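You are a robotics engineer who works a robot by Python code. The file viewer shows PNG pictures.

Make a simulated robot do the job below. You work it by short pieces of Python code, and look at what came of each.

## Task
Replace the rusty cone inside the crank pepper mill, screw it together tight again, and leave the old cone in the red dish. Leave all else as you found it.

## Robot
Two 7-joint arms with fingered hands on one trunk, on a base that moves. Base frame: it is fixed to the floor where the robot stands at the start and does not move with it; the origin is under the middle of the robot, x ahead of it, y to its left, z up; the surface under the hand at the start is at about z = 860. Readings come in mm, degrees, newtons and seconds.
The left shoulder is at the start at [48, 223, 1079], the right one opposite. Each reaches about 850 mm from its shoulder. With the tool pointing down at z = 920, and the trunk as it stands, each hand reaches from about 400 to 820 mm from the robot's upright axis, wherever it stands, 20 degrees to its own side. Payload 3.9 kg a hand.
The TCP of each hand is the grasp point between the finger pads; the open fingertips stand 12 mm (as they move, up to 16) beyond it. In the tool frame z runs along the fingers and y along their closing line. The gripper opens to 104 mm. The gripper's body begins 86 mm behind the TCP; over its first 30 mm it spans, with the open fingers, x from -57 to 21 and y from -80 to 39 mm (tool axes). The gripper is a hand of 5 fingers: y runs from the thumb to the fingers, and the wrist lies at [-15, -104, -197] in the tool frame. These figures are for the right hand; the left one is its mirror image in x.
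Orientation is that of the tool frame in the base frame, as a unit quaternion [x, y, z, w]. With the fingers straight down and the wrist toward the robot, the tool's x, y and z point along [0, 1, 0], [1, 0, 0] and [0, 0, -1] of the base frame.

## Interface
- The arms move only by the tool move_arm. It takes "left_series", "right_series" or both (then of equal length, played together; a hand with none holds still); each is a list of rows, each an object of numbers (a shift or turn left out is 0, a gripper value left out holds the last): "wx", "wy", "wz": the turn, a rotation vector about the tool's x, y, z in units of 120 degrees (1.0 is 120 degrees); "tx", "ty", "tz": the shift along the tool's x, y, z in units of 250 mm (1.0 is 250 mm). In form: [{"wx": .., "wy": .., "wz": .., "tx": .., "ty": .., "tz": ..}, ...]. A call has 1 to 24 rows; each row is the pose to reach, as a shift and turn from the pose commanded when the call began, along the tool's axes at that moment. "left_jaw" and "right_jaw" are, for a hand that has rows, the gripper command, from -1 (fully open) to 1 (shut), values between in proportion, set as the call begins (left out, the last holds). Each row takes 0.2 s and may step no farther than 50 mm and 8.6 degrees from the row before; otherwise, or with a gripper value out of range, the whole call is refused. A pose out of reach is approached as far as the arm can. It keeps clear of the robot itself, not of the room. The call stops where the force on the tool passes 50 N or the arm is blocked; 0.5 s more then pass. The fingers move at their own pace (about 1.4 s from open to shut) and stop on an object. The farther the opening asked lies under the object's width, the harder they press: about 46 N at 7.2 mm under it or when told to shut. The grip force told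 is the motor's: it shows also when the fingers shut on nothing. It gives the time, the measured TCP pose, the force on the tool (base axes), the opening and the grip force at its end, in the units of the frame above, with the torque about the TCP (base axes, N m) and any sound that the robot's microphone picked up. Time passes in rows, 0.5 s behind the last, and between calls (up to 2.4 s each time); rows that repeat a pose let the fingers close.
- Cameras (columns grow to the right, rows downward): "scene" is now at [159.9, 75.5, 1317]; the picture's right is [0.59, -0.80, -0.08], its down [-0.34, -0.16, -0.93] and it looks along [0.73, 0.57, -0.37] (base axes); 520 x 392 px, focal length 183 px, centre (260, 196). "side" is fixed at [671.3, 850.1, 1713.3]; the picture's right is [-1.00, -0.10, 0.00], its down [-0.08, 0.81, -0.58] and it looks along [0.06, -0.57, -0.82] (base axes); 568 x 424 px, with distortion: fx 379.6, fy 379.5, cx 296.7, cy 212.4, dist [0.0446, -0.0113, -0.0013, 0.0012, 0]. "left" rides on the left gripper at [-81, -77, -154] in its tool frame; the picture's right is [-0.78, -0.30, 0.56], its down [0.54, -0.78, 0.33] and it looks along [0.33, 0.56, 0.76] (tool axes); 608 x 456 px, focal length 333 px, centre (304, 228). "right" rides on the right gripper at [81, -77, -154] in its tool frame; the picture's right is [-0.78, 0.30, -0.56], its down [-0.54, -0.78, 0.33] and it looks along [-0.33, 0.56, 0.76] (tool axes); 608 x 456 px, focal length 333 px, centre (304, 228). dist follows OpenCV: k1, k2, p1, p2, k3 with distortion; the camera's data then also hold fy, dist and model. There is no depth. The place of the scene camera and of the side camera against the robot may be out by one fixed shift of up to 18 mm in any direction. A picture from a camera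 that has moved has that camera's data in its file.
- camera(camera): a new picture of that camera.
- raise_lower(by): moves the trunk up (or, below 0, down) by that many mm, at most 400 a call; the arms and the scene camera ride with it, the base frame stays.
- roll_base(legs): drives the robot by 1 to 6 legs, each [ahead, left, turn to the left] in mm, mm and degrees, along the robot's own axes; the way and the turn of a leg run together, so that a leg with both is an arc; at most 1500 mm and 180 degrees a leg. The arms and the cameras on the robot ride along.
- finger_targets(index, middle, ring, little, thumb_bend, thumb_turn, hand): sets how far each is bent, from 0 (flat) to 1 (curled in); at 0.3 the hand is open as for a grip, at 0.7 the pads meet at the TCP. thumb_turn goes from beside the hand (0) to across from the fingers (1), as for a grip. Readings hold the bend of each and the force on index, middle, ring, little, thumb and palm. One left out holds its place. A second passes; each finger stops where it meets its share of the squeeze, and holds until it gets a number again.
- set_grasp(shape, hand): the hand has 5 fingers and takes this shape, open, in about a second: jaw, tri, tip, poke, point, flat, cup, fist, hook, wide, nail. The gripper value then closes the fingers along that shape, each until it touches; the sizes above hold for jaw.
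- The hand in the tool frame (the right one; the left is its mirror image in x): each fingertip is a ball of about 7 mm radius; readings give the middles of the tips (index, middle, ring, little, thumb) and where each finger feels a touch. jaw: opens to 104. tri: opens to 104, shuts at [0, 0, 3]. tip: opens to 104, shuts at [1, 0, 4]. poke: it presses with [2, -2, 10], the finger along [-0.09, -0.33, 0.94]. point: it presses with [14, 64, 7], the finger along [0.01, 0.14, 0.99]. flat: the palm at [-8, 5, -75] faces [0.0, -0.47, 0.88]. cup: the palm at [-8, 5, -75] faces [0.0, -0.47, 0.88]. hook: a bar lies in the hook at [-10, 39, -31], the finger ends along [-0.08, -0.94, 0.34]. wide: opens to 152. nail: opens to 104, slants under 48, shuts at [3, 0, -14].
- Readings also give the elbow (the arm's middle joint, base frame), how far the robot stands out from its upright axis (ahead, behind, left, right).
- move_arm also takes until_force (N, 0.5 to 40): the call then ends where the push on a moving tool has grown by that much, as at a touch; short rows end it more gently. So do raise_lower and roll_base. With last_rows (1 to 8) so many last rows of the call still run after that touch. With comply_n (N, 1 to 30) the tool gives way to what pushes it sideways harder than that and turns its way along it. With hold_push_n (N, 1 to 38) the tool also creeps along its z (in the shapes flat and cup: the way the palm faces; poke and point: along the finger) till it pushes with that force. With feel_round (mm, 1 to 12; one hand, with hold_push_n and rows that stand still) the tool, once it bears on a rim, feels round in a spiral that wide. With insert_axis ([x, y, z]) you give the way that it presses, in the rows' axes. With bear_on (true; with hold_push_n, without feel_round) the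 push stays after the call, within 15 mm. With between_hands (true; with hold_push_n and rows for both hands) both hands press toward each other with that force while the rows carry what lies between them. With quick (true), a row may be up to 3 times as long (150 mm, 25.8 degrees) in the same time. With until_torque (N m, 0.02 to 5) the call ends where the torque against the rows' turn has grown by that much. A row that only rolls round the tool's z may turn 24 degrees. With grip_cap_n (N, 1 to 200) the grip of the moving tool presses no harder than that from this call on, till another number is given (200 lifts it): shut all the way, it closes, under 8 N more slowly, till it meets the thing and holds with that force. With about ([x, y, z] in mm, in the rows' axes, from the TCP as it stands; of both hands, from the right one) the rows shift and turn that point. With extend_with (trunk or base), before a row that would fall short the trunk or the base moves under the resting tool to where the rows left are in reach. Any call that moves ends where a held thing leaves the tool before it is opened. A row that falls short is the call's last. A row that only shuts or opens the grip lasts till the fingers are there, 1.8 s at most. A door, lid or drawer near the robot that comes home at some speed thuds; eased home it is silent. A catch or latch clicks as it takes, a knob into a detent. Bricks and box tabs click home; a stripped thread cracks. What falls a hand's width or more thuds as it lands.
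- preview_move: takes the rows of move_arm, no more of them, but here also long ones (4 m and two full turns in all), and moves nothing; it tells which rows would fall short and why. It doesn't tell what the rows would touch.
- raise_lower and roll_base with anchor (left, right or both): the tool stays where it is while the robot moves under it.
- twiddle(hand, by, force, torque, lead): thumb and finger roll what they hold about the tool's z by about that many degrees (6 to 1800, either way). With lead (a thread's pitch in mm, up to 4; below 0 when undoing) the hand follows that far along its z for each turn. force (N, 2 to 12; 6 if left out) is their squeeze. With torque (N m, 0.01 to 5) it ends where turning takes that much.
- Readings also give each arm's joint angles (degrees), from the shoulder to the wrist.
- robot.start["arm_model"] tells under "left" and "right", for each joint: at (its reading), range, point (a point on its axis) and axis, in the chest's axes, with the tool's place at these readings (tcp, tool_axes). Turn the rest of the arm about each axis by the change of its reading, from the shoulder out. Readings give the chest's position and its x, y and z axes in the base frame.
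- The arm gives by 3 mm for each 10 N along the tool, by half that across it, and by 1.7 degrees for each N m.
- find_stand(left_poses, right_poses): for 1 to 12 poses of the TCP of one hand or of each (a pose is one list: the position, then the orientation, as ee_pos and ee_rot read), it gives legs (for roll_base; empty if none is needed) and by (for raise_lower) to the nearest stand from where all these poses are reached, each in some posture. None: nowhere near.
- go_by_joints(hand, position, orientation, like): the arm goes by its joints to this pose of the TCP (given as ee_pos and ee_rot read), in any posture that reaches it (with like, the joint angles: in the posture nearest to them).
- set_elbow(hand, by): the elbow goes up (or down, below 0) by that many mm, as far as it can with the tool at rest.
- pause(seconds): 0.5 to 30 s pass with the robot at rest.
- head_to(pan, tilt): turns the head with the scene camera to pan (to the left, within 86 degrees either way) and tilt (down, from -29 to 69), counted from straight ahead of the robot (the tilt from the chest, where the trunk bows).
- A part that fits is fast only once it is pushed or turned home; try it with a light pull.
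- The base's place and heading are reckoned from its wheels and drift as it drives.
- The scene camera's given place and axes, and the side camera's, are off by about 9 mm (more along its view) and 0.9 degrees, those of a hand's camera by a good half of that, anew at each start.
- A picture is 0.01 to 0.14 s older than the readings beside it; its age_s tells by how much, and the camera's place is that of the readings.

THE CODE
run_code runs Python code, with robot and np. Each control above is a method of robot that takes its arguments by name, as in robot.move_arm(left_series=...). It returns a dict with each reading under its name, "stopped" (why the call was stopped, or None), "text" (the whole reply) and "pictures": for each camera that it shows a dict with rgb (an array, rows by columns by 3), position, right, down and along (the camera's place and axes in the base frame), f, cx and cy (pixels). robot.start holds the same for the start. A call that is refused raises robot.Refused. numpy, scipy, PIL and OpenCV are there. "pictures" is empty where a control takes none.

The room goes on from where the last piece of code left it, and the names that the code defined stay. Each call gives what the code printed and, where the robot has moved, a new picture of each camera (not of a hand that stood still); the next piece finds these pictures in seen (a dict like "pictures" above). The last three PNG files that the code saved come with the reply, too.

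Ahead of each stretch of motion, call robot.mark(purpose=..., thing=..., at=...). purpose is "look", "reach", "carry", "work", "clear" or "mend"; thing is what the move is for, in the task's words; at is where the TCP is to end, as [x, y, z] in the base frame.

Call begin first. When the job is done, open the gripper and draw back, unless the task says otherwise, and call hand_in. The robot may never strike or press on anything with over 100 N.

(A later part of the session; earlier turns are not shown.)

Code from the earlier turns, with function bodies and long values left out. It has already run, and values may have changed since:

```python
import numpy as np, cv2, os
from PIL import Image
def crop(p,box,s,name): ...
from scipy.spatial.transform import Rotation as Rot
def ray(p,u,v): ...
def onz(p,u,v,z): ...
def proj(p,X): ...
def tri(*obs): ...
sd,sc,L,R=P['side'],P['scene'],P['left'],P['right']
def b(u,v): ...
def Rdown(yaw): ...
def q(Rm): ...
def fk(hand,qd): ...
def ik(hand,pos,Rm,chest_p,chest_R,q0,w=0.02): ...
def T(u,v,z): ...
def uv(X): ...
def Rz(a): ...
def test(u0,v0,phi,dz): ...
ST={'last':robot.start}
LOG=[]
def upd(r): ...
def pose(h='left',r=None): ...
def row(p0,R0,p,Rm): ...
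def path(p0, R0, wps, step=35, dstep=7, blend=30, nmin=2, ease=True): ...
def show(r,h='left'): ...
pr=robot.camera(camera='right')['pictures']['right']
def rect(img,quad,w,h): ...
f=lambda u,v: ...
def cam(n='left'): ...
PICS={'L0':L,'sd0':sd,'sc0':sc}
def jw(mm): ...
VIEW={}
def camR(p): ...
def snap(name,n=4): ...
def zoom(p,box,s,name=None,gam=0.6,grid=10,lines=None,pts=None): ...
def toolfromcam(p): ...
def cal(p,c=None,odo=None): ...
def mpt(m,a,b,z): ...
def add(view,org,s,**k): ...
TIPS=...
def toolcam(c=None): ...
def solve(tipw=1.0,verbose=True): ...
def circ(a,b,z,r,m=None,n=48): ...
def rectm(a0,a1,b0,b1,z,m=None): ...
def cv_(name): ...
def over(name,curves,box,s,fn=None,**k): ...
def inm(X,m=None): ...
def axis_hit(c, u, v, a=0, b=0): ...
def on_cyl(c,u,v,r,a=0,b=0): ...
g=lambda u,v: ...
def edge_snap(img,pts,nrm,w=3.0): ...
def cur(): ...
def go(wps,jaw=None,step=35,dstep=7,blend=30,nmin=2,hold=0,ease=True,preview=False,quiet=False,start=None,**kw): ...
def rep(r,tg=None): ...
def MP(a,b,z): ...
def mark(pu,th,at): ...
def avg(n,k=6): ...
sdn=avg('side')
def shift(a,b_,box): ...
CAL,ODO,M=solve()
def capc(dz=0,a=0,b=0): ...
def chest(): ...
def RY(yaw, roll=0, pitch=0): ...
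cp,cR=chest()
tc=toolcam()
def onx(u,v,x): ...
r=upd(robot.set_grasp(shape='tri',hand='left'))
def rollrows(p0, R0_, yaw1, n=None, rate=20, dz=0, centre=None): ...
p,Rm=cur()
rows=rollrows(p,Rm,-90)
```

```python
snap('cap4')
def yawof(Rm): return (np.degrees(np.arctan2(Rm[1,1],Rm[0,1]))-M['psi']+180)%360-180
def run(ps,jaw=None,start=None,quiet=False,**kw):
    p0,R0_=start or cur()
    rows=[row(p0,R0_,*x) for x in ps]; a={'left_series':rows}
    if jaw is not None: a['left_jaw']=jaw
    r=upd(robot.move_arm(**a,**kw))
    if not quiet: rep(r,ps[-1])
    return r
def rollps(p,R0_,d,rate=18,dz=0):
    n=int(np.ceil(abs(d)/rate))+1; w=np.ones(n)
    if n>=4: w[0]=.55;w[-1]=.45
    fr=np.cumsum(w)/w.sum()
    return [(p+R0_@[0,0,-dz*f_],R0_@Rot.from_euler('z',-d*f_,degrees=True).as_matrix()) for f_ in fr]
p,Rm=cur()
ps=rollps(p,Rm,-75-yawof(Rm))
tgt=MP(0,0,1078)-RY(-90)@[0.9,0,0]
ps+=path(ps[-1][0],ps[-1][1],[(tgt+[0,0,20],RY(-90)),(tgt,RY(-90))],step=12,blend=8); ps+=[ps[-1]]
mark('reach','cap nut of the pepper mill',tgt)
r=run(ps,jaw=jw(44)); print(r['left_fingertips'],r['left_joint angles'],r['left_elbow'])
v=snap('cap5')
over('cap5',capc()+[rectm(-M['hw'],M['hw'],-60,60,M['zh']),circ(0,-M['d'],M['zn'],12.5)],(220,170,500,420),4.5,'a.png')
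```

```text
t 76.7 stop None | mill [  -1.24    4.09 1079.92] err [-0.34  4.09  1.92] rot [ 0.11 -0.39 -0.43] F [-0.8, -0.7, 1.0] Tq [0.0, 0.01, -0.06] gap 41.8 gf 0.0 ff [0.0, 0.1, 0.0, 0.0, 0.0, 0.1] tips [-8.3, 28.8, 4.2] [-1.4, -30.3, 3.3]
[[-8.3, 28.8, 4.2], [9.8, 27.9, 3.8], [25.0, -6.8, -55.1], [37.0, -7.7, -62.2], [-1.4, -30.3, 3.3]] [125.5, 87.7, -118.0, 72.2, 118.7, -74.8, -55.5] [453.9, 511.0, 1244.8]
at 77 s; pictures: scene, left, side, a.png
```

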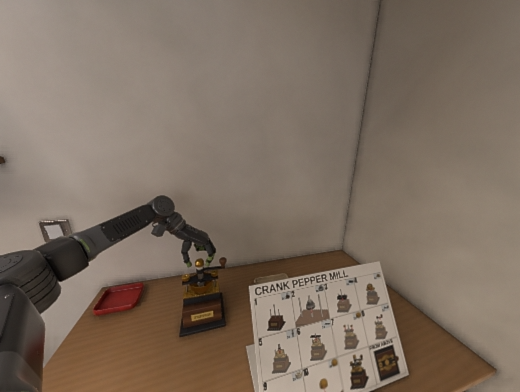

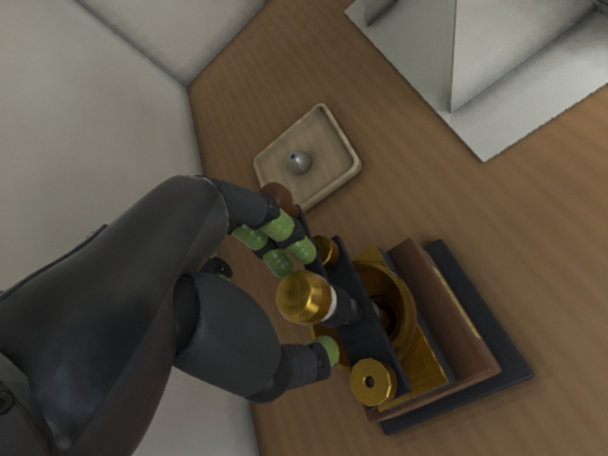

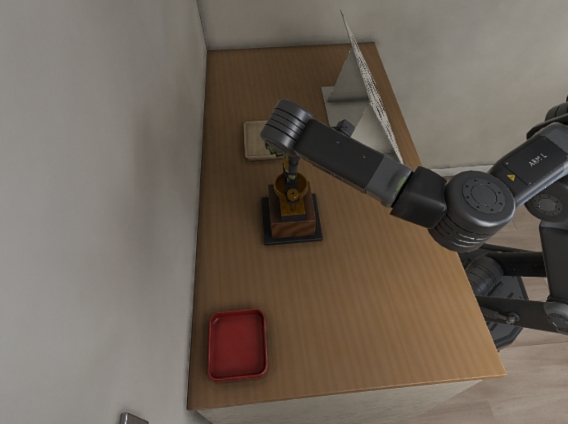

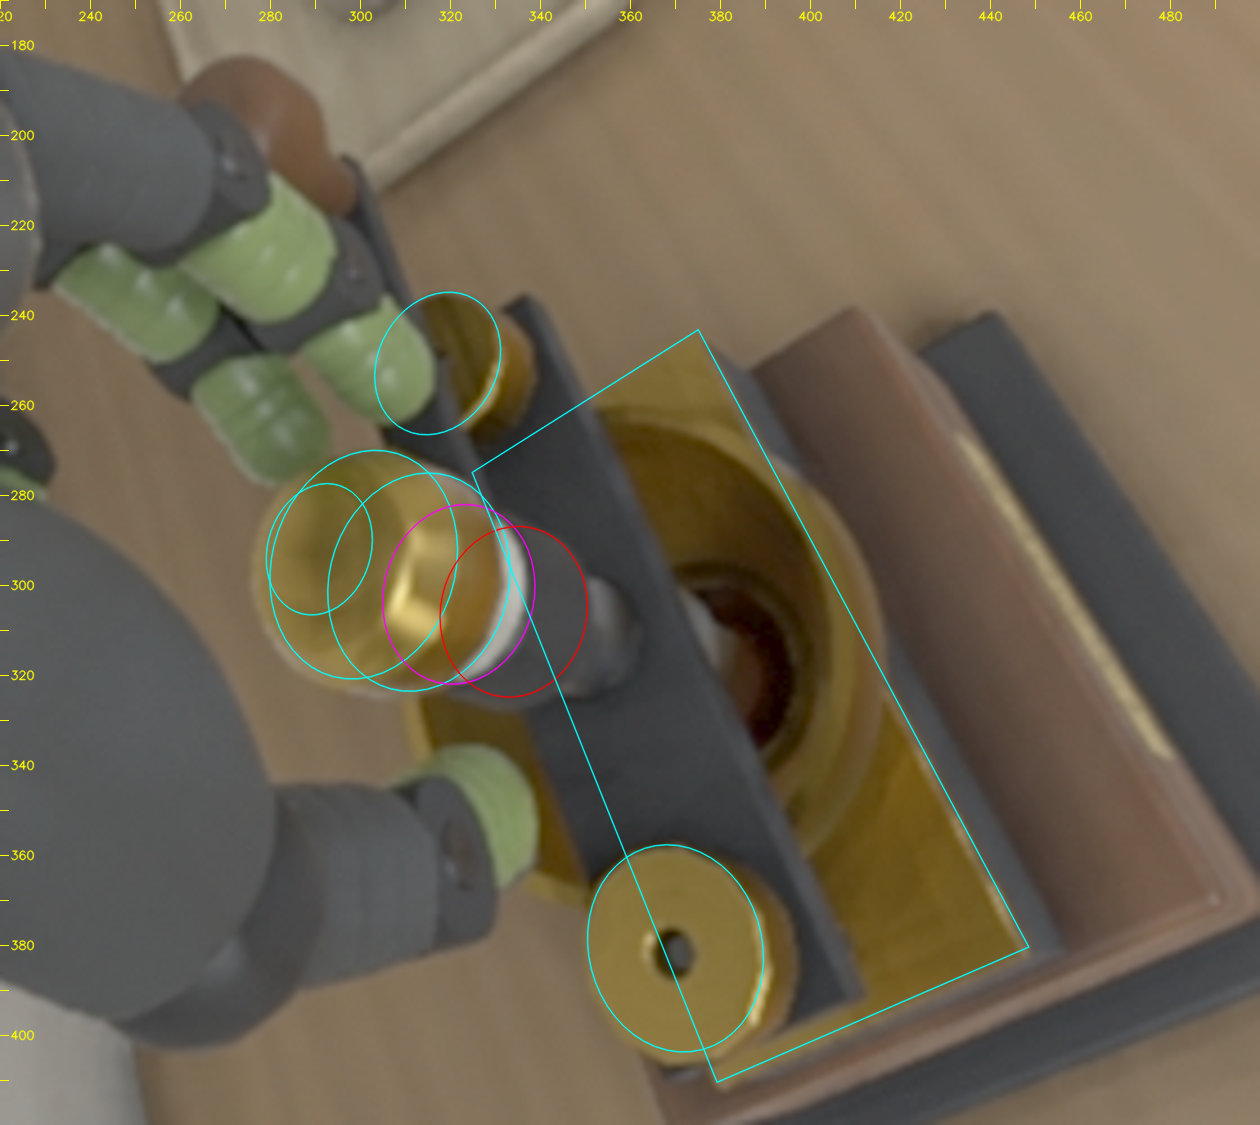

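```python
p,Rm=cur(); print(inm(p),yawof(Rm),inm(toolfromcam(seen['left'])[0]),inm(toolfromcam(VIEW['cap5'])[0]),inm(ST['last']['left_ee_pos']))
for rr in LOG[3:]:
    cp=np.array(rr['chest position']);cR=np.array(rr['chest axes']).T
    pf,Rf,_=fk('left',rr['left_joint angles']); print(rr['time'],inm(rr['left_ee_pos']),inm(cp+cR@pf),cp,rr['left_joint angles'],rr['right_ee_pos'])
r0=robot.preview_move(left_series=[dict(tx=0.0)]); print(r0['text']); print({k:v for k,v in r0.items() if k not in('text','pictures')})
```

```text
[  -1.24    4.09 1079.92] -90.42810990514408 [  -1.24    4.09 1079.92] [  -1.24    4.09 1079.92] [  -0.38    1.43 1079.4 ]
8.7 [-139.83  -89.45 1172.2 ] [-140.36  -89.11 1173.5 ] [  39.7  142.4 1234.2] [13.4, 99.1, 7.2, 116.0, 90.2, -71.1, 28.5] [241.2, -360.1, 1260.6]
11.7 [  -8.82    0.68 1148.2 ] [ -10.86    1.79 1149.39] [  39.   142.  1231.7] [6.5, 103.3, 2.9, 101.8, 71.3, -80.3, 65.8] [241.4, -360.0, 1260.7]
13.4 [   1.42    2.68 1079.2 ] [  -0.01    2.49 1079.77] [  39.2  142.1 1231.7] [8.5, 96.7, -5.9, 102.8, 62.5, -75.8, 69.6] [241.6, -360.0, 1260.6]
69.0 [ -20.18   -0.79 1079.1 ] [ -22.01   -3.25 1081.09] [  38.4  139.9 1231.1] [123.8, 59.4, -134.6, 73.0, 90.8, -113.1, 146.7] [240.7, -360.9, 1260.5]
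71.7 [   0.15   -1.34 1116.5 ] [  -0.81   -2.69 1119.09] [  40.5  140.  1231.9] [135.3, 69.5, -133.5, 88.9, 70.5, -105.3, 112.5] [241.2, -361.0, 1259.5]
72.5 [   0.39   -1.19 1116.  ] [  -0.91   -2.3  1118.35] [  40.5  140.  1231.9] [135.2, 69.5, -133.5, 88.8, 70.6, -105.3, 112.5] [241.3, -361.0, 1259.5]
76.7 [  -0.38    1.43 1079.4 ] [  -2.78    0.9  1081.6 ] [  39.9  141.1 1232.1] [125.5, 87.7, -118.0, 72.2, 118.7, -74.8, -55.5] [241.1, -360.6, 1259.7]
every row is in reach
left fingertips at the last pose, as now bent (base frame): [[739.0, 264.0, 1074.0], [756.0, 268.0, 1074.0], [765.0, 305.0, 1133.0], [776.0, 309.0, 1140.0], [736.0, 323.0, 1075.0]]
{'stopped': None, 'every row is in reach': '', 'left fingertips at the last pose, as now bent (base frame)': [[739.0, 264.0, 1074.0], [756.0, 268.0, 1074.0], [765.0, 305.0, 1133.0], [776.0, 309.0, 1140.0], [736.0, 323.0, 1075.0]]}
at 77 s; pictures: scene, side
```

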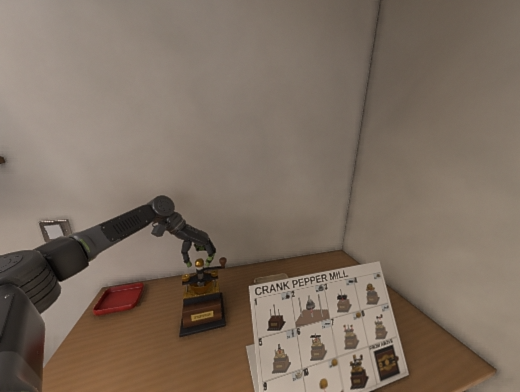

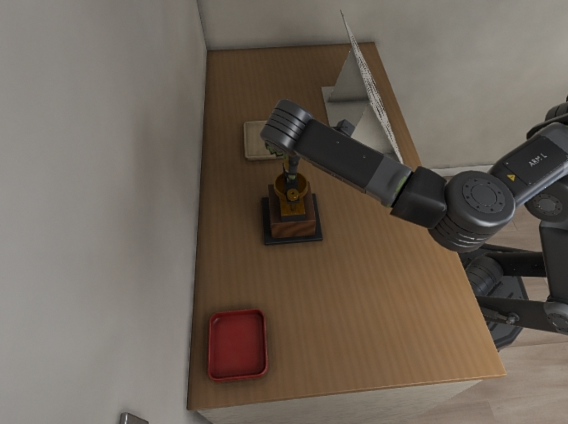

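```python
ms=[(PICS['L0'],robot.start),(PICS['L1'],LOG[1]),(VIEW['L2'],LOG[2]),(VIEW['cap1'],LOG[4]),(VIEW['cap2'],LOG[5]),(VIEW['cap3'],LOG[6]),(VIEW['cap4'],LOG[8]),(VIEW['cap5'],LOG[9])]
MR=Rot.from_matrix([pose('left',rr)[1].T@camR(p) for p,rr in ms]).mean().as_matrix()
for p,rr in ms:
    Rt=Rot.from_matrix(camR(p)).as_matrix()@MR.T; t,Rm=pose('left',rr)
    print(rr['time'],Rt.T@(p['position']-t),Rot.from_matrix(Rt.T@Rm).as_rotvec(degrees=True), 'base diff',p['position']-Rt@[-81,-77,-154]-t)
print(MR.T)
for nm in ('right',):
    for p,rr in [(PICS['R1'],LOG[1]),(R,robot.start),(pr,LOG[0])]:
        t,Rm=pose('right',rr); print(Rm.T@(p['position']-t))
```

```text
0.0 [ -79.94  -75.44 -154.41] [-0.12 -0.05 -0.05] base diff [1.56 1.06 0.41]
5.3 [ -80.67  -76.07 -153.72] [ 0.04 -0.01 -0.13] base diff [ 0.93  0.32 -0.28]
7.8 [ -79.95  -75.11 -153.04] [-0.    0.08 -0.12] base diff [ 2.11 -0.45 -0.97]
11.7 [ -79.97  -76.04 -154.14] [-0.02  0.    0.08] base diff [0.74 1.2  0.14]
13.4 [ -81.44  -76.   -153.06] [0.03 0.01 0.01] base diff [ 1.08 -0.22 -0.93]
69.0 [ -81.53  -77.06 -153.  ] [ 0.18 -0.09  0.09] base diff [ 0.52  0.06 -1.01]
72.5 [ -81.88  -76.35 -153.51] [-0.15  0.07  0.14] base diff [ 1.09  0.16 -0.49]
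76.7 [ -81.02  -78.32 -154.35] [ 0.05 -0.01 -0.02] base diff [-0.28  1.29  0.35]
[[-0.78 -0.3   0.56]
 [ 0.53 -0.78  0.33]
 [ 0.33  0.56  0.76]]
[  80.07  -75.63 -153.71]
[  80.69  -76.51 -153.4 ]
[  81.68  -76.03 -153.41]
at 77 s; pictures: none, as the robot has not moved
```

```python
A=[];B=[]
for p,rr in ms:
    Rt=Rot.from_matrix(camR(p)).as_matrix()@MR.T; t,_=pose('left',rr)
    A.append(np.hstack([Rt,np.eye(3)])/.55);B.append((p['position']-t)/.55)
A.append(np.hstack([np.eye(3),np.zeros((3,3))])/.3);B.append(np.array([-81,-77,-154])/.3)
x=np.linalg.lstsq(np.vstack(A),np.concatenate(B),rcond=None)[0]; print(x); Mt=x[:3]
zoom(VIEW['cap4'],(290,250,530,450),5,'a.png'); zoom(VIEW['cap5'],(240,215,480,420),5,'b.png')
```

```text
[ -81.    -76.96 -154.      0.94    0.42   -0.35]
at 77 s; pictures: a.png, b.png
```

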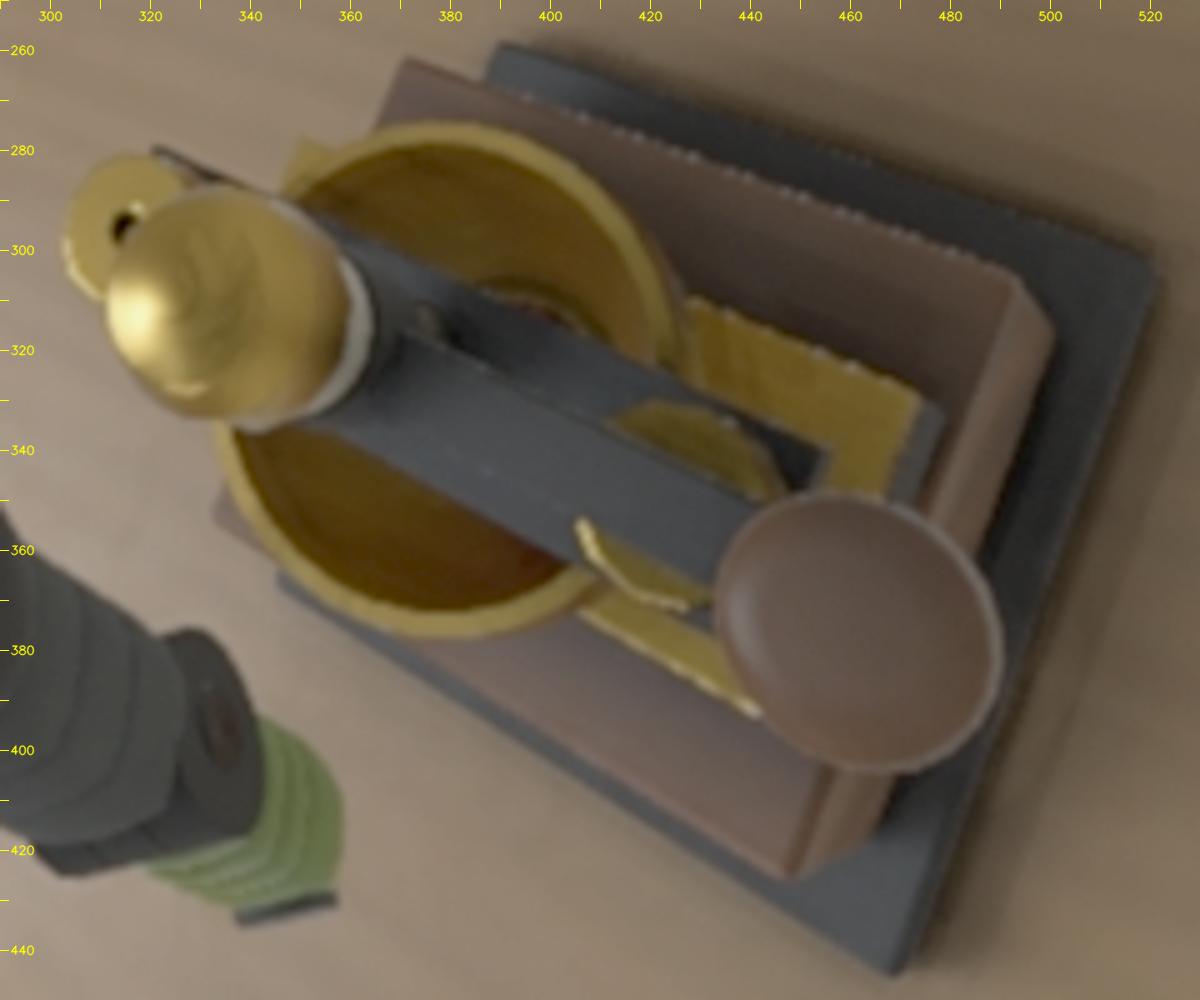

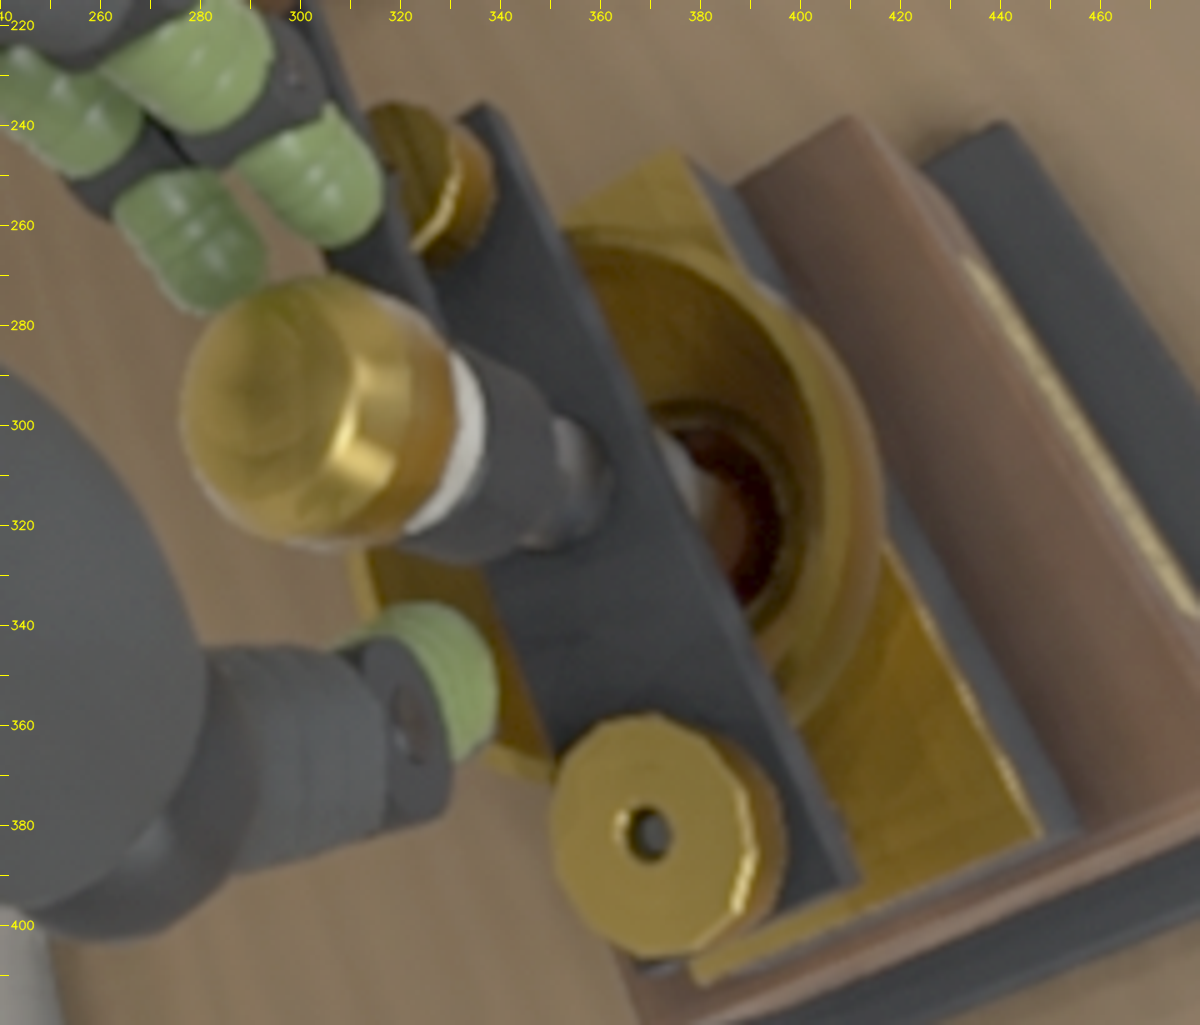

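```python
add('cap4',(290,250),5,nutL=(125,226),hBL=(302,136),hBR=(923,394),pBR=(1160,275),pFR=(897,980))
add('cap5',(240,215),5,nutL=(647,835),hFR=(679,148),hFL=(1046,834),hBL=(702,986))
TIPS+=[((-8.3,28.8,4.2),240+331/5,215+193/5,1.5),((9.8,27.9,3.8),240+214/5,215+262/5,1.5)]
solve(0.0); CAL,ODO,M=solve(); RM=RY(0)
for k in ('cap1','cap2','cap3','cap4','cap5'): print(k,inm(toolfromcam(VIEW[k])[0]))
Image.fromarray(np.vstack([np.hstack([over('cap2',capc(),(275,265,375,345),6),over('cap3',capc(),(295,245,395,325),6)]),np.hstack([over('cap4',capc(),(295,270,395,350),6),over('cap5',capc(),(265,260,365,340),6)])])).save('c.png')
```

```text
cal [-3.21  2.55 -3.01 -0.39 -0.19  0.16] +- [0.37 0.46 2.94 0.1  0.07 0.1 ] odo [1.52 0.22 0.41] chi2 109.42343523330644 99
{'x0': (743.63, 0.12), 'y0': (292.81, 0.12), 'psi': (12.22, 0.14), 'd': (47.91, 0.24), 'zn': (1033.81, 3.0), 'hw': (28.14, 0.15), 'hl': (60.03, 0.17), 'zh': (969.52, 3.01), 'pw': (74.2, 0.44), 'pl': (74.05, 0.42), 'zt': (864.87, 3.17), 'bw': (54.94, 0.64), 'lw': (35.65, 0.22), 'zl1': (920.45, 3.05), 'zl2': (895.44, 3.07)}
[('L2', 'hBR', [2.1, 0.6]), ('L1', 'hBL', [-1.2, 2.6]), ('cap3', 'hBL', [3.0, -0.2]), ('cap4', 'hBR', [-4.3, -0.0]), ('cap4', 'pBR', [-1.8, -1.2])]
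tips [[0.0, 0.0], [-0.0, 0.0], [0.0, 0.0], [0.0, -0.0], [0.0, -0.0], [-0.0, -0.0], [-0.0, -0.0], [-0.0, 0.0]]
cal [-3.13  2.65 -3.   -0.37 -0.19  0.17] +- [0.35 0.43 0.64 0.09 0.07 0.1 ] odo [1.71 0.37 0.4 ] chi2 117.29941410527796 99
{'x0': (743.62, 0.11), 'y0': (292.81, 0.12), 'psi': (12.2, 0.14), 'd': (47.88, 0.23), 'zn': (1033.86, 0.69), 'hw': (28.12, 0.15), 'hl': (60.0, 0.17), 'zh': (969.56, 0.73), 'pw': (74.19, 0.44), 'pl': (74.03, 0.42), 'zt': (864.92, 1.19), 'bw': (54.91, 0.64), 'lw': (35.64, 0.22), 'zl1': (920.49, 0.9), 'zl2': (895.48, 0.96)}
[('L2', 'hBR', [2.0, 0.7]), ('L1', 'hBL', [-1.2, 2.6]), ('cap3', 'hBL', [3.1, -0.2]), ('cap4', 'hBR', [-4.3, 0.0]), ('cap4', 'pBR', [-1.8, -1.2])]
tips [[0.3, 0.2], [-0.1, 1.1], [0.1, 0.7], [0.8, -0.4], [0.4, -0.6], [-0.9, -1.3], [-1.1, -0.3], [-0.3, 0.9]]
cap1 [  -8.2     1.44 1148.34]
cap2 [   2.08    1.96 1078.27]
cap3 [ -19.97   -1.1  1078.09]
cap4 [   1.14   -1.56 1115.51]
cap5 [  -0.69    2.52 1079.75]
at 77 s; pictures: c.png
```

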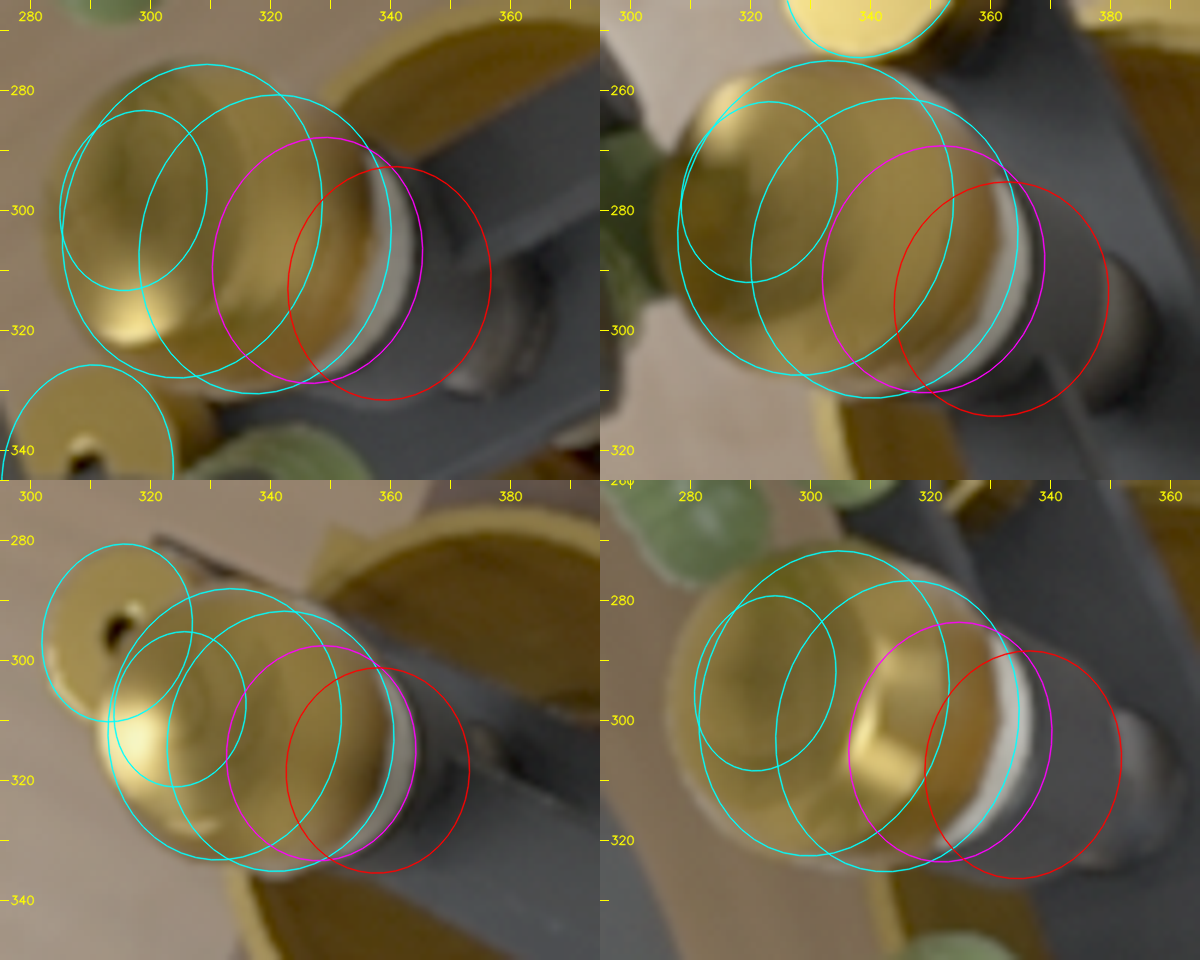

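```python
def gripcentre(r=None):
    r=r or ST['last']; t=np.array(r['left_fingertips'])[[0,1,4],:2]
    A=2*(t[1:]-t[0]);B=(t[1:]**2).sum(1)-(t[0]**2).sum(); c=np.linalg.solve(A,B); return c,np.linalg.norm(t[0]-c)
tgt=MP(-0.8,0.3,1079.7)
mark('work','cap nut of the pepper mill',tgt)
r=run([(tgt,RY(-90))]*6,jaw=1,grip_cap_n=20); print(r['left_fingertips'],gripcentre(),r['text'])
v=snap('cap6'); zoom(v,(220,190,440,400),5,'a.png')
```

```text
t 78.3 stop None | mill [  -2.78   -0.54 1078.67] err [-1.98 -0.84 -1.03] rot [-0.13  0.21 -0.03] F [-2.4, -0.6, 0.1] Tq [-0.02, 0.0, -0.03] gap 22.4 gf 14.5 ff [7.2, 5.2, 0.0, 0.0, 12.0, 0.0] tips [-9.0, 17.0, 4.1] [-1.5, -19.4, 3.0]
[[-9.0, 17.0, 4.1], [9.1, 16.6, 4.7], [24.9, -7.4, -59.5], [35.0, -8.1, -66.0], [-1.5, -19.4, 3.0]] (array([-0.33, -0.19]), np.float64(19.25056151364239)) time: 78.3
left_ee_pos: [742.3, 291.4, 1079.0]
left_ee_rot: [0.994, 0.107, -0.001, 0.001]
left_ft_force: [-2.4, -0.6, 0.1]
left_mean force: [-0.23, -0.03, 0.31]
left_wrist_torque: [-0.02, 0.0, -0.03]
left_finger_gap: 22.4
left_grasp_force: 14.5
left_shape: tri
left_bend: [0.62, 0.62, 0.98, 0.99, 0.6, 1.0]
left_finger forces: [7.2, 5.2, 0.0, 0.0, 12.0, 0.0]
left_fingertips: [[-9.0, 17.0, 4.1], [9.1, 16.6, 4.7], [24.9, -7.4, -59.5], [35.0, -8.1, -66.0], [-1.5, -19.4, 3.0]]
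left_touch: [[-7.0, 12.8, 4.1], [7.6, 12.9, 3.1], -, -, [1.0, -13.8, 3.6]]
left_joint angles: [125.2, 87.4, -118.0, 71.9, 119.2, -74.4, -54.8]
left_elbow: [454.3, 506.2, 1242.7]
right_ee_pos: [241.4, -359.7, 1260.8]
right_ee_rot: [0.911, 0.413, -0.002, 0.0]
right_ft_force: [-0.3, 0.1, 0.3]
right_mean force: [-0.05, 0.26, 0.02]
right_wrist_torque: [0.0, -0.01, -0.04]
right_finger_gap: 103.6
right_grasp_force: 0.1
right_shape: jaw
right_bend: [0.3, 0.3, 0.3, 0.3, 0.3, 0.97]
right_finger forces: [0.0, 0.0, 0.0, 0.1, 0.0, 0.0]
right_fingertips: [[5.6, 57.8, 3.2], [-10.9, 59.2, 4.5], [-28.8, 59.6, 0.6], [-43.3, 57.5, -18.7], [-0.8, -58.5, 2.1]]
right_joint angles: [109.3, 54.1, -70.5, 106.7, -98.9, 97.5, -129.8]
right_elbow: [-100.5, -372.9, 1304.7]
left joints allow a turn about the tool's z of: [60.0, -210.0]
trunk travel left (down, up): [-346.0, 46.0]
robot x, y, heading: [59.9, 126.4, -41.3]
stands out: [531.0, 338.0, 711.0, 550.0]
chest position: [39.6, 141.0, 1232.1]
chest axes: [[0.7524, -0.6586, -0.0091], [0.6586, 0.7525, -0.001], [0.0075, -0.0052, 1.0]]
head pan, tilt: [36.5, 15.5]
at 78 s; pictures: scene, left, side, a.png
```

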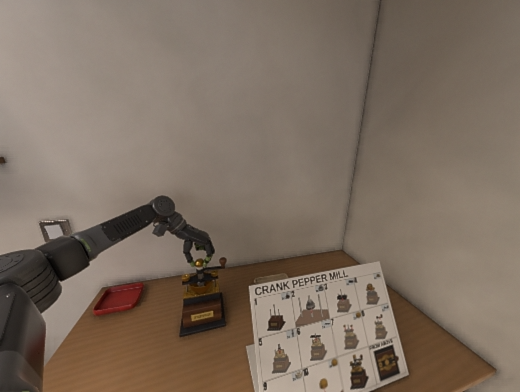

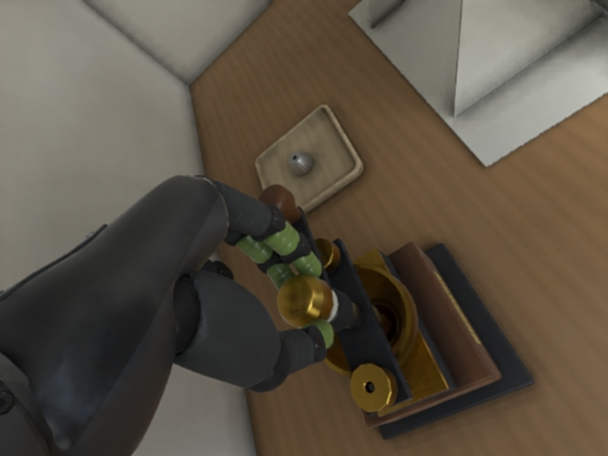

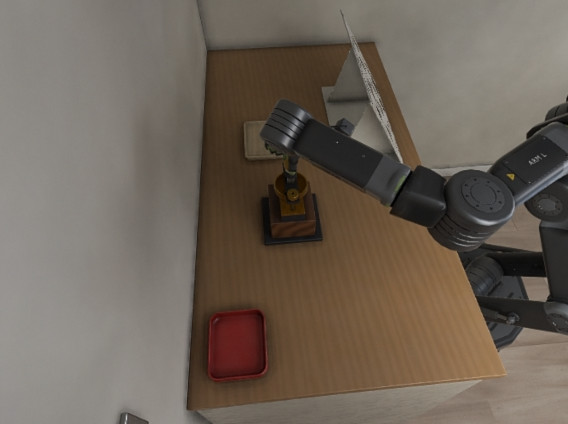

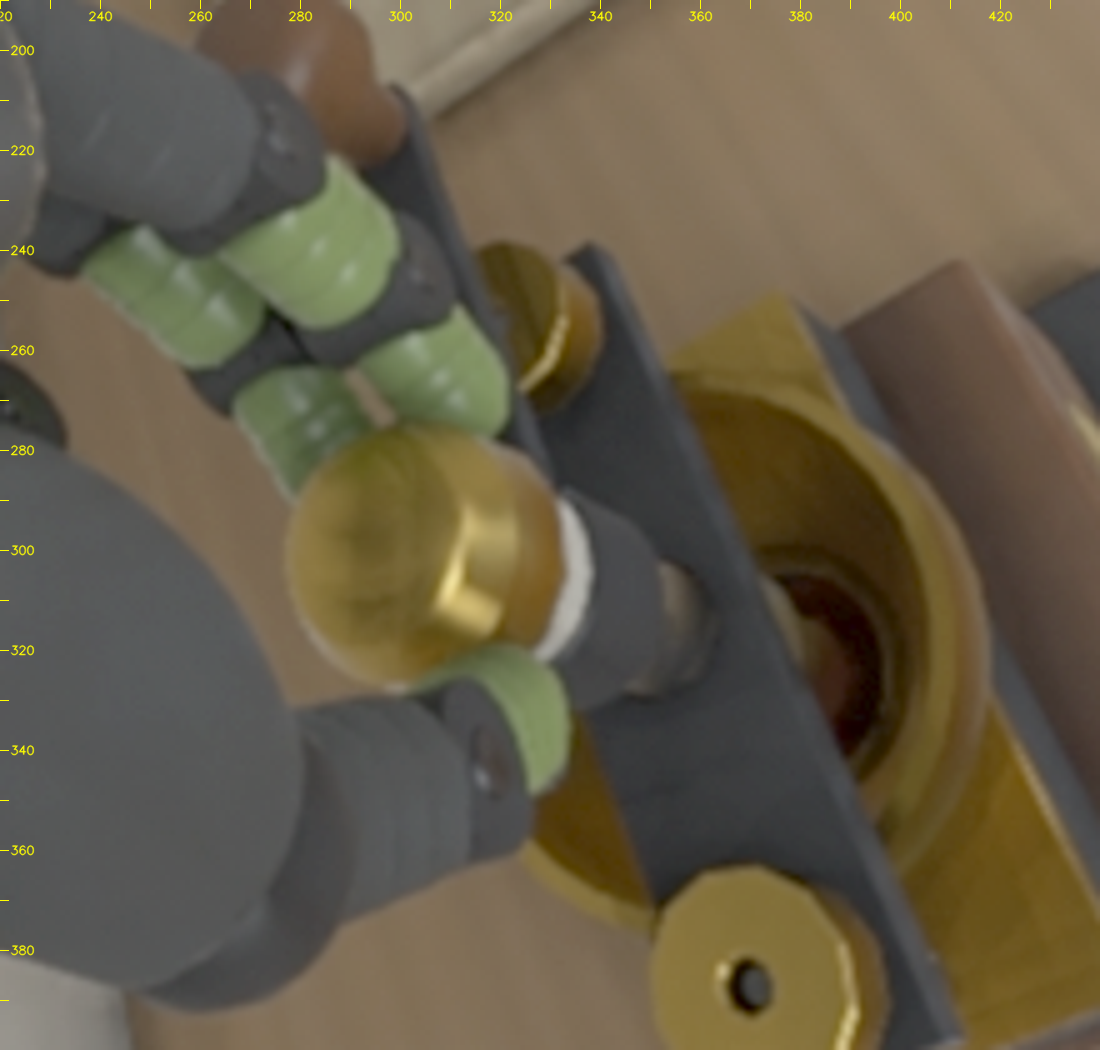

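```python
BIAS=np.array([0.94,0.42,-0.35])
def cur():
    p1,R1=toolfromcam(cam('left')); p2,R2=pose('left')
    return (p1+p2+BIAS)/2, Rot.from_matrix([R1,R2]).mean().as_matrix()
def rep(r,tg=None):
    p,Rm=cur(); h='left'
    s='t %.1f stop %s | mill %s yaw %.1f'%(r['time'],r['stopped'],inm(p),yawof(Rm))
    if tg is not None: s+=' err %s rot %s'%(Rz(M['psi']).T@(p-tg[0]),Rz(M['psi']).T@Rot.from_matrix(Rm@tg[1].T).as_rotvec(degrees=True))
    F=Rz(M['psi']).T@np.array(r.get('left_mean force',r['left_ft_force']))
    print(s,'F',Rz(M['psi']).T@r[h+'_ft_force'],('Fm %s'%F if 'left_mean force' in r else ''),'Tq',Rz(M['psi']).T@r[h+'_wrist_torque'],'gap',r[h+'_finger_gap'],'gf',r[h+'_grasp_force'],'ff',r[h+'_finger forces'],'tips',[r['left_fingertips'][i] for i in (0,1,4)],r.get('left_touch',''))
    std=('time','left_','right_','trunk travel','robot x','stands out','chest','head pan','left joints allow')
    for l in r['text'].split('\n'):
        if not l.startswith(std): print('   >',l)
SD0=PICS['sd2']
def millshift():
    s_=avg('side',3); print('mill shift px',shift(SD0,s_,(258,225,285,250)),shift(SD0,s_,(300,222,328,248)))
p,Rm=cur()
d=np.cumsum([2,4,8,12,14,14,14,14,14,12,8,4.])
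rows=[dict(wz=-x/120,tz=-1.5*x/360/250) for x in d]+[dict(wz=-1,tz=-.5/250)]*2
r=upd(robot.move_arm(left_series=rows,until_torque=0.6)); rep(r); print(gripcentre(),r['left_joint angles']); millshift()
v=snap('cap7'); zoom(v,(220,190,440,400),5,'a.png')
```

```text
t 81.3 stop None | mill [  -0.68   -1.32 1078.81] yaw 30.1 F [0.04 1.12 3.3 ] Fm [0.5  1.61 2.64] Tq [-0.04 -0.02 -0.05] gap 20.0 gf 19.5 ff [11.7, 10.1, 0.1, 0.0, 17.8, 0.0] tips [[-9.0, 17.0, 4.1], [9.3, 17.4, 3.3], [-1.1, -19.2, 2.8]] [[-7.5, 13.5, 4.7], [7.0, 13.7, 3.4], None, None, [-0.9, -13.7, 2.3]]
(array([0.52, 0.12]), np.float64(19.38439646567731)) [124.0, 79.9, -120.0, 97.9, 59.3, -97.7, 96.9]
mill shift px [-0.09  0.03  1.  ] [0.   0.03 1.  ]
at 81 s; pictures: scene, left, side, a.png
```

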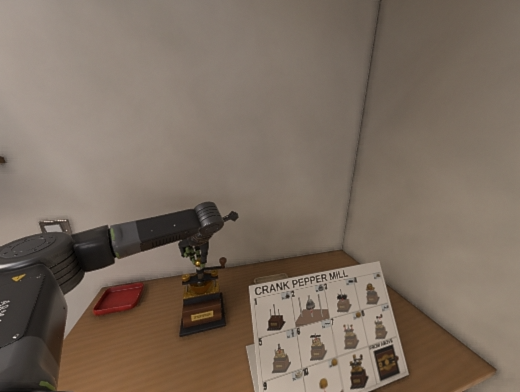

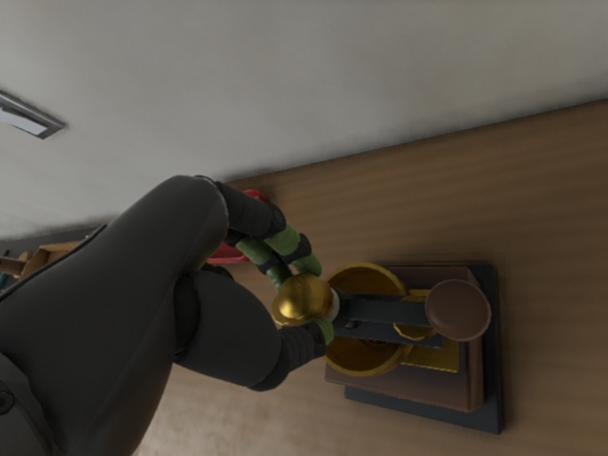

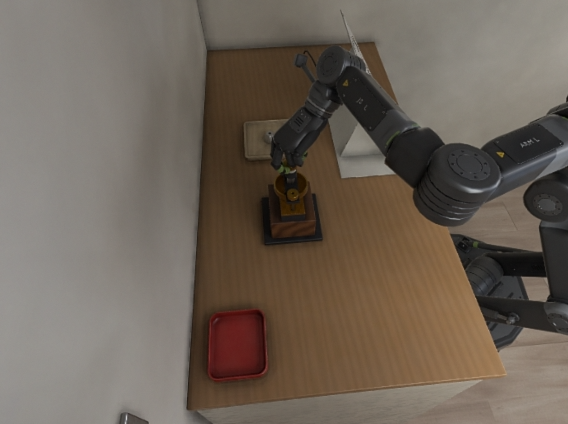

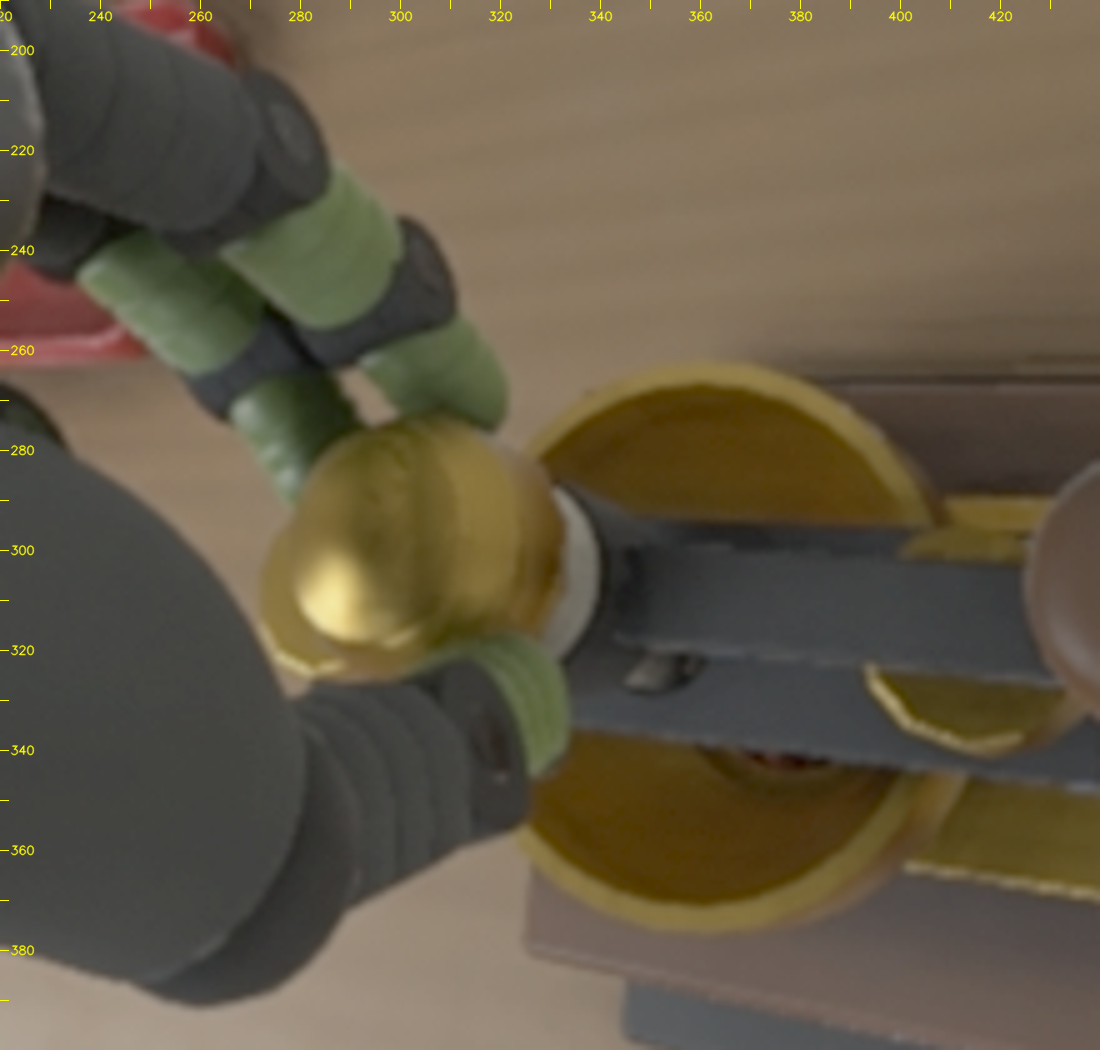

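```python
def prof(D,rate=18):
    n=int(np.ceil(abs(D)/rate))+1; w=np.ones(n); w[0]=.5; w[-1]=.45
    return np.cumsum(w)/w.sum()
def back(D,op,shift_=(0,0,0),quiet=True):
    # open, then roll by D degrees (yaw, counter-clockwise from above positive)
    s=np.array(shift_,float)
    rows=[dict(tx=0.0)]
    if np.abs(s).max()>0: rows+=[dict(tx=s[0]/250,ty=s[1]/250,tz=s[2]/250,wz=-np.sign(D)*6/120)]; D0=np.sign(D)*6
    else: D0=0
    rows+=[dict(tx=s[0]/250,ty=s[1]/250,tz=s[2]/250,wz=-(D0+(D-D0)*f_)/120) for f_ in prof(D-D0,21)]
    r=upd(robot.move_arm(left_series=rows,left_jaw=jw(op)))
    if not quiet: rep(r)
    return r
def turn(D,dz,cap=16,rate=16,hold=2,**kw):
    rows=[dict(tx=0.0)]+[dict(wz=-D*f_/120,tz=-dz*f_/250) for f_ in prof(D,rate)]; rows+=[rows[-1]]*hold
    r=upd(robot.move_arm(left_series=rows,left_jaw=1,grip_cap_n=cap,**kw)); rep(r); return r
r=back(-120,38,quiet=False); v=snap('cap8')
r=turn(120,2.0); print(gripcentre())
v=snap('cap9')
Image.fromarray(np.hstack([over('cap5',capc(2.5),(265,260,365,340),6),over('cap8',capc(2.5),(265,260,365,340),6)])).save('c.png')
```

```text
t 84.2 stop None | mill [  -1.63   -3.38 1076.69] yaw -90.2 F [-0.62  0.44  0.4 ]  Tq [ 0.06 -0.05  0.04] gap 37.4 gf 0.1 ff [0.0, 0.1, 0.1, 0.0, 0.0, 0.0] tips [[-9.2, 26.3, 3.3], [9.2, 26.1, 4.2], [-0.8, -28.1, 3.1]] 
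t 87.2 stop None | mill [   1.33   -0.36 1079.27] yaw 30.2 F [ 4.09  1.88 -2.8 ] Fm [ 3.62  1.83 -2.07] Tq [-0.   -0.01 -0.04] gap 18.0 gf 16.2 ff [10.7, 8.4, 0.0, 0.0, 13.3, 0.0] tips [[-9.6, 15.9, 4.8], [8.8, 15.8, 4.2], [0.8, -19.3, 2.8]] [[-6.9, 11.6, 4.4], [6.7, 12.2, 3.5], None, None, [0.1, -15.9, 2.8]]
(array([-0.49, -0.54]), np.float64(18.79974197583805))
at 87 s; pictures: scene, side, c.png
```

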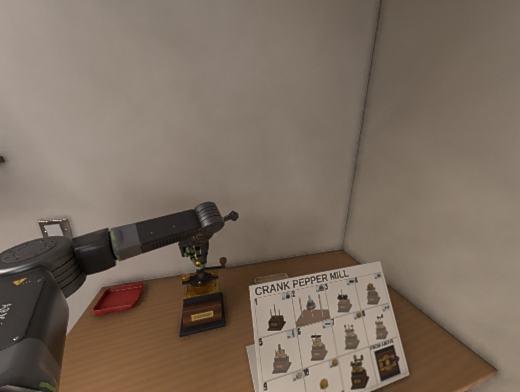

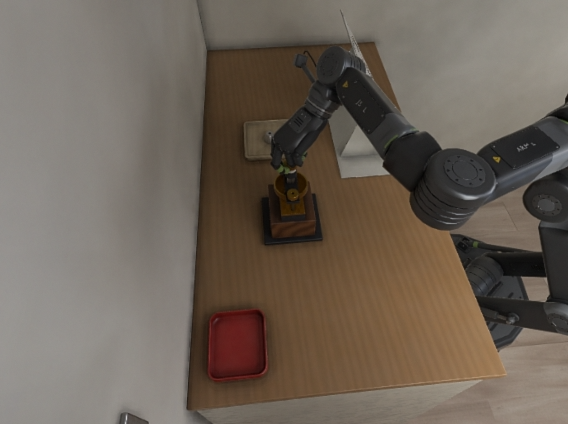

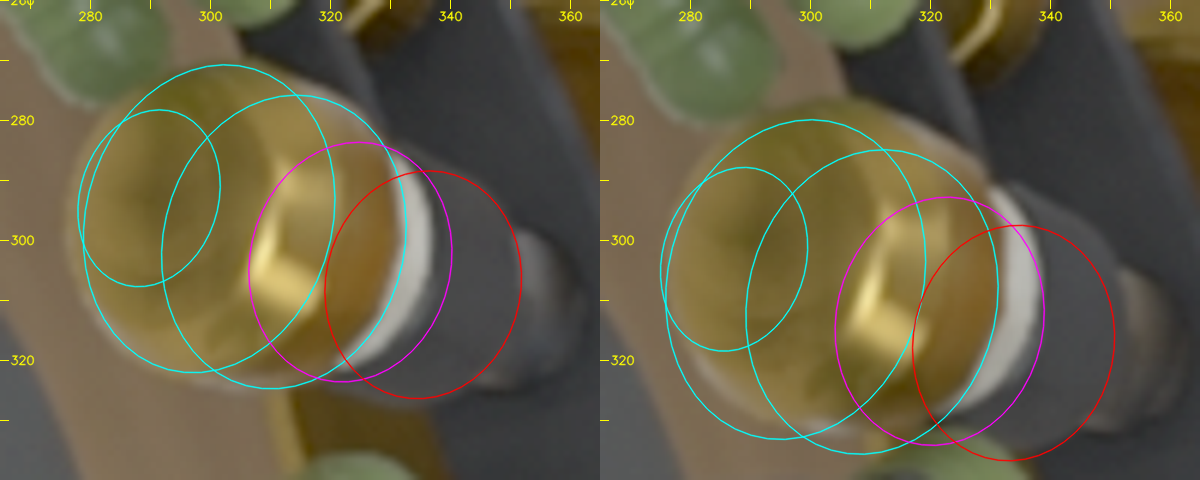

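```python
def back(D,op,shift_=(0,0,0),quiet=True,rate=19,hold=1):
    s=np.array(shift_,float)
    rows=[dict(tx=0.0)]
    if np.abs(s[:2]).max()>0: rows+=[dict(tx=s[0]/250,ty=s[1]/250,tz=s[2]/250,wz=-np.sign(D)*7/120)]; D0=np.sign(D)*7
    else: D0=0
    n=int(np.ceil(abs(D-D0)/rate))+2; w=np.ones(n); w[0]=.6; w[-1]=.2; w[-2]=.6
    rows+=[dict(tx=s[0]/250,ty=s[1]/250,tz=s[2]/250,wz=-(D0+(D-D0)*f_)/120) for f_ in np.cumsum(w)/w.sum()]
    rows+=[rows[-1]]*hold
    r=upd(robot.move_arm(left_series=rows,left_jaw=jw(op)))
    if not quiet: rep(r)
    return r
for i in range(2):
    r=back(-120,38,(0,0,0.6),quiet=False); v=snap('capb%d'%i)
    r=turn(120,2.0)
    if r['left_mean force'][2]>-0.8: break
Image.fromarray(np.hstack([zoom(VIEW[k],(265,260,365,345),4.5) for k in ('cap5','capb0','capb%d'%i)])).save('c.png')
```

```text
t 91.5 stop None | mill [  -1.02   -0.37 1078.46] yaw -90.0 F [0.34 0.13 1.1 ]  Tq [ 0.    0.02 -0.02] gap 38.0 gf 0.0 ff [0.0, 0.0, 0.0, 0.0, 0.0, 0.0] tips [[-8.5, 26.3, 3.9], [9.6, 26.3, 3.5], [-0.5, -27.3, 3.6]] 
t 94.5 stop None | mill [  -0.14   -0.69 1079.78] yaw 29.9 F [ 1.08 -0.23 -4.5 ] Fm [ 0.82  0.54 -3.18] Tq [ 0.02 -0.01 -0.05] gap 19.7 gf 16.2 ff [8.0, 9.2, 0.1, 0.1, 15.5, 0.1] tips [[-8.9, 17.1, 3.6], [9.2, 16.3, 4.4], [-1.1, -19.1, 2.7]] [[-7.1, 13.3, 4.3], [6.4, 13.6, 4.5], None, None, [-0.6, -14.4, 3.5]]
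t 97.8 stop None | mill [  -0.9    -0.66 1081.07] yaw -90.1 F [-0.76 -0.66  0.  ]  Tq [-0.04  0.04 -0.01] gap 38.2 gf 0.1 ff [0.0, 0.0, 0.0, 0.0, 0.1, 0.1] tips [[-7.8, 25.8, 4.2], [8.8, 26.9, 3.2], [-0.2, -26.5, 2.6]] 
t 101.3 stop None | mill [  -0.05   -0.83 1081.98] yaw 30.0 F [-1.4   0.61 -2.5 ] Fm [-1.    0.73 -2.71] Tq [ 0.05 -0.04 -0.03] gap 21.4 gf 16.1 ff [8.2, 7.4, 0.0, 0.0, 14.5, 0.0] tips [[-9.2, 17.0, 3.8], [8.7, 16.6, 2.6], [-0.2, -18.8, 3.0]] [[-6.3, 12.8, 3.7], [7.2, 13.7, 3.3], None, None, [0.3, -13.4, 1.9]]
at 101 s; pictures: scene, left, side, c.png
```

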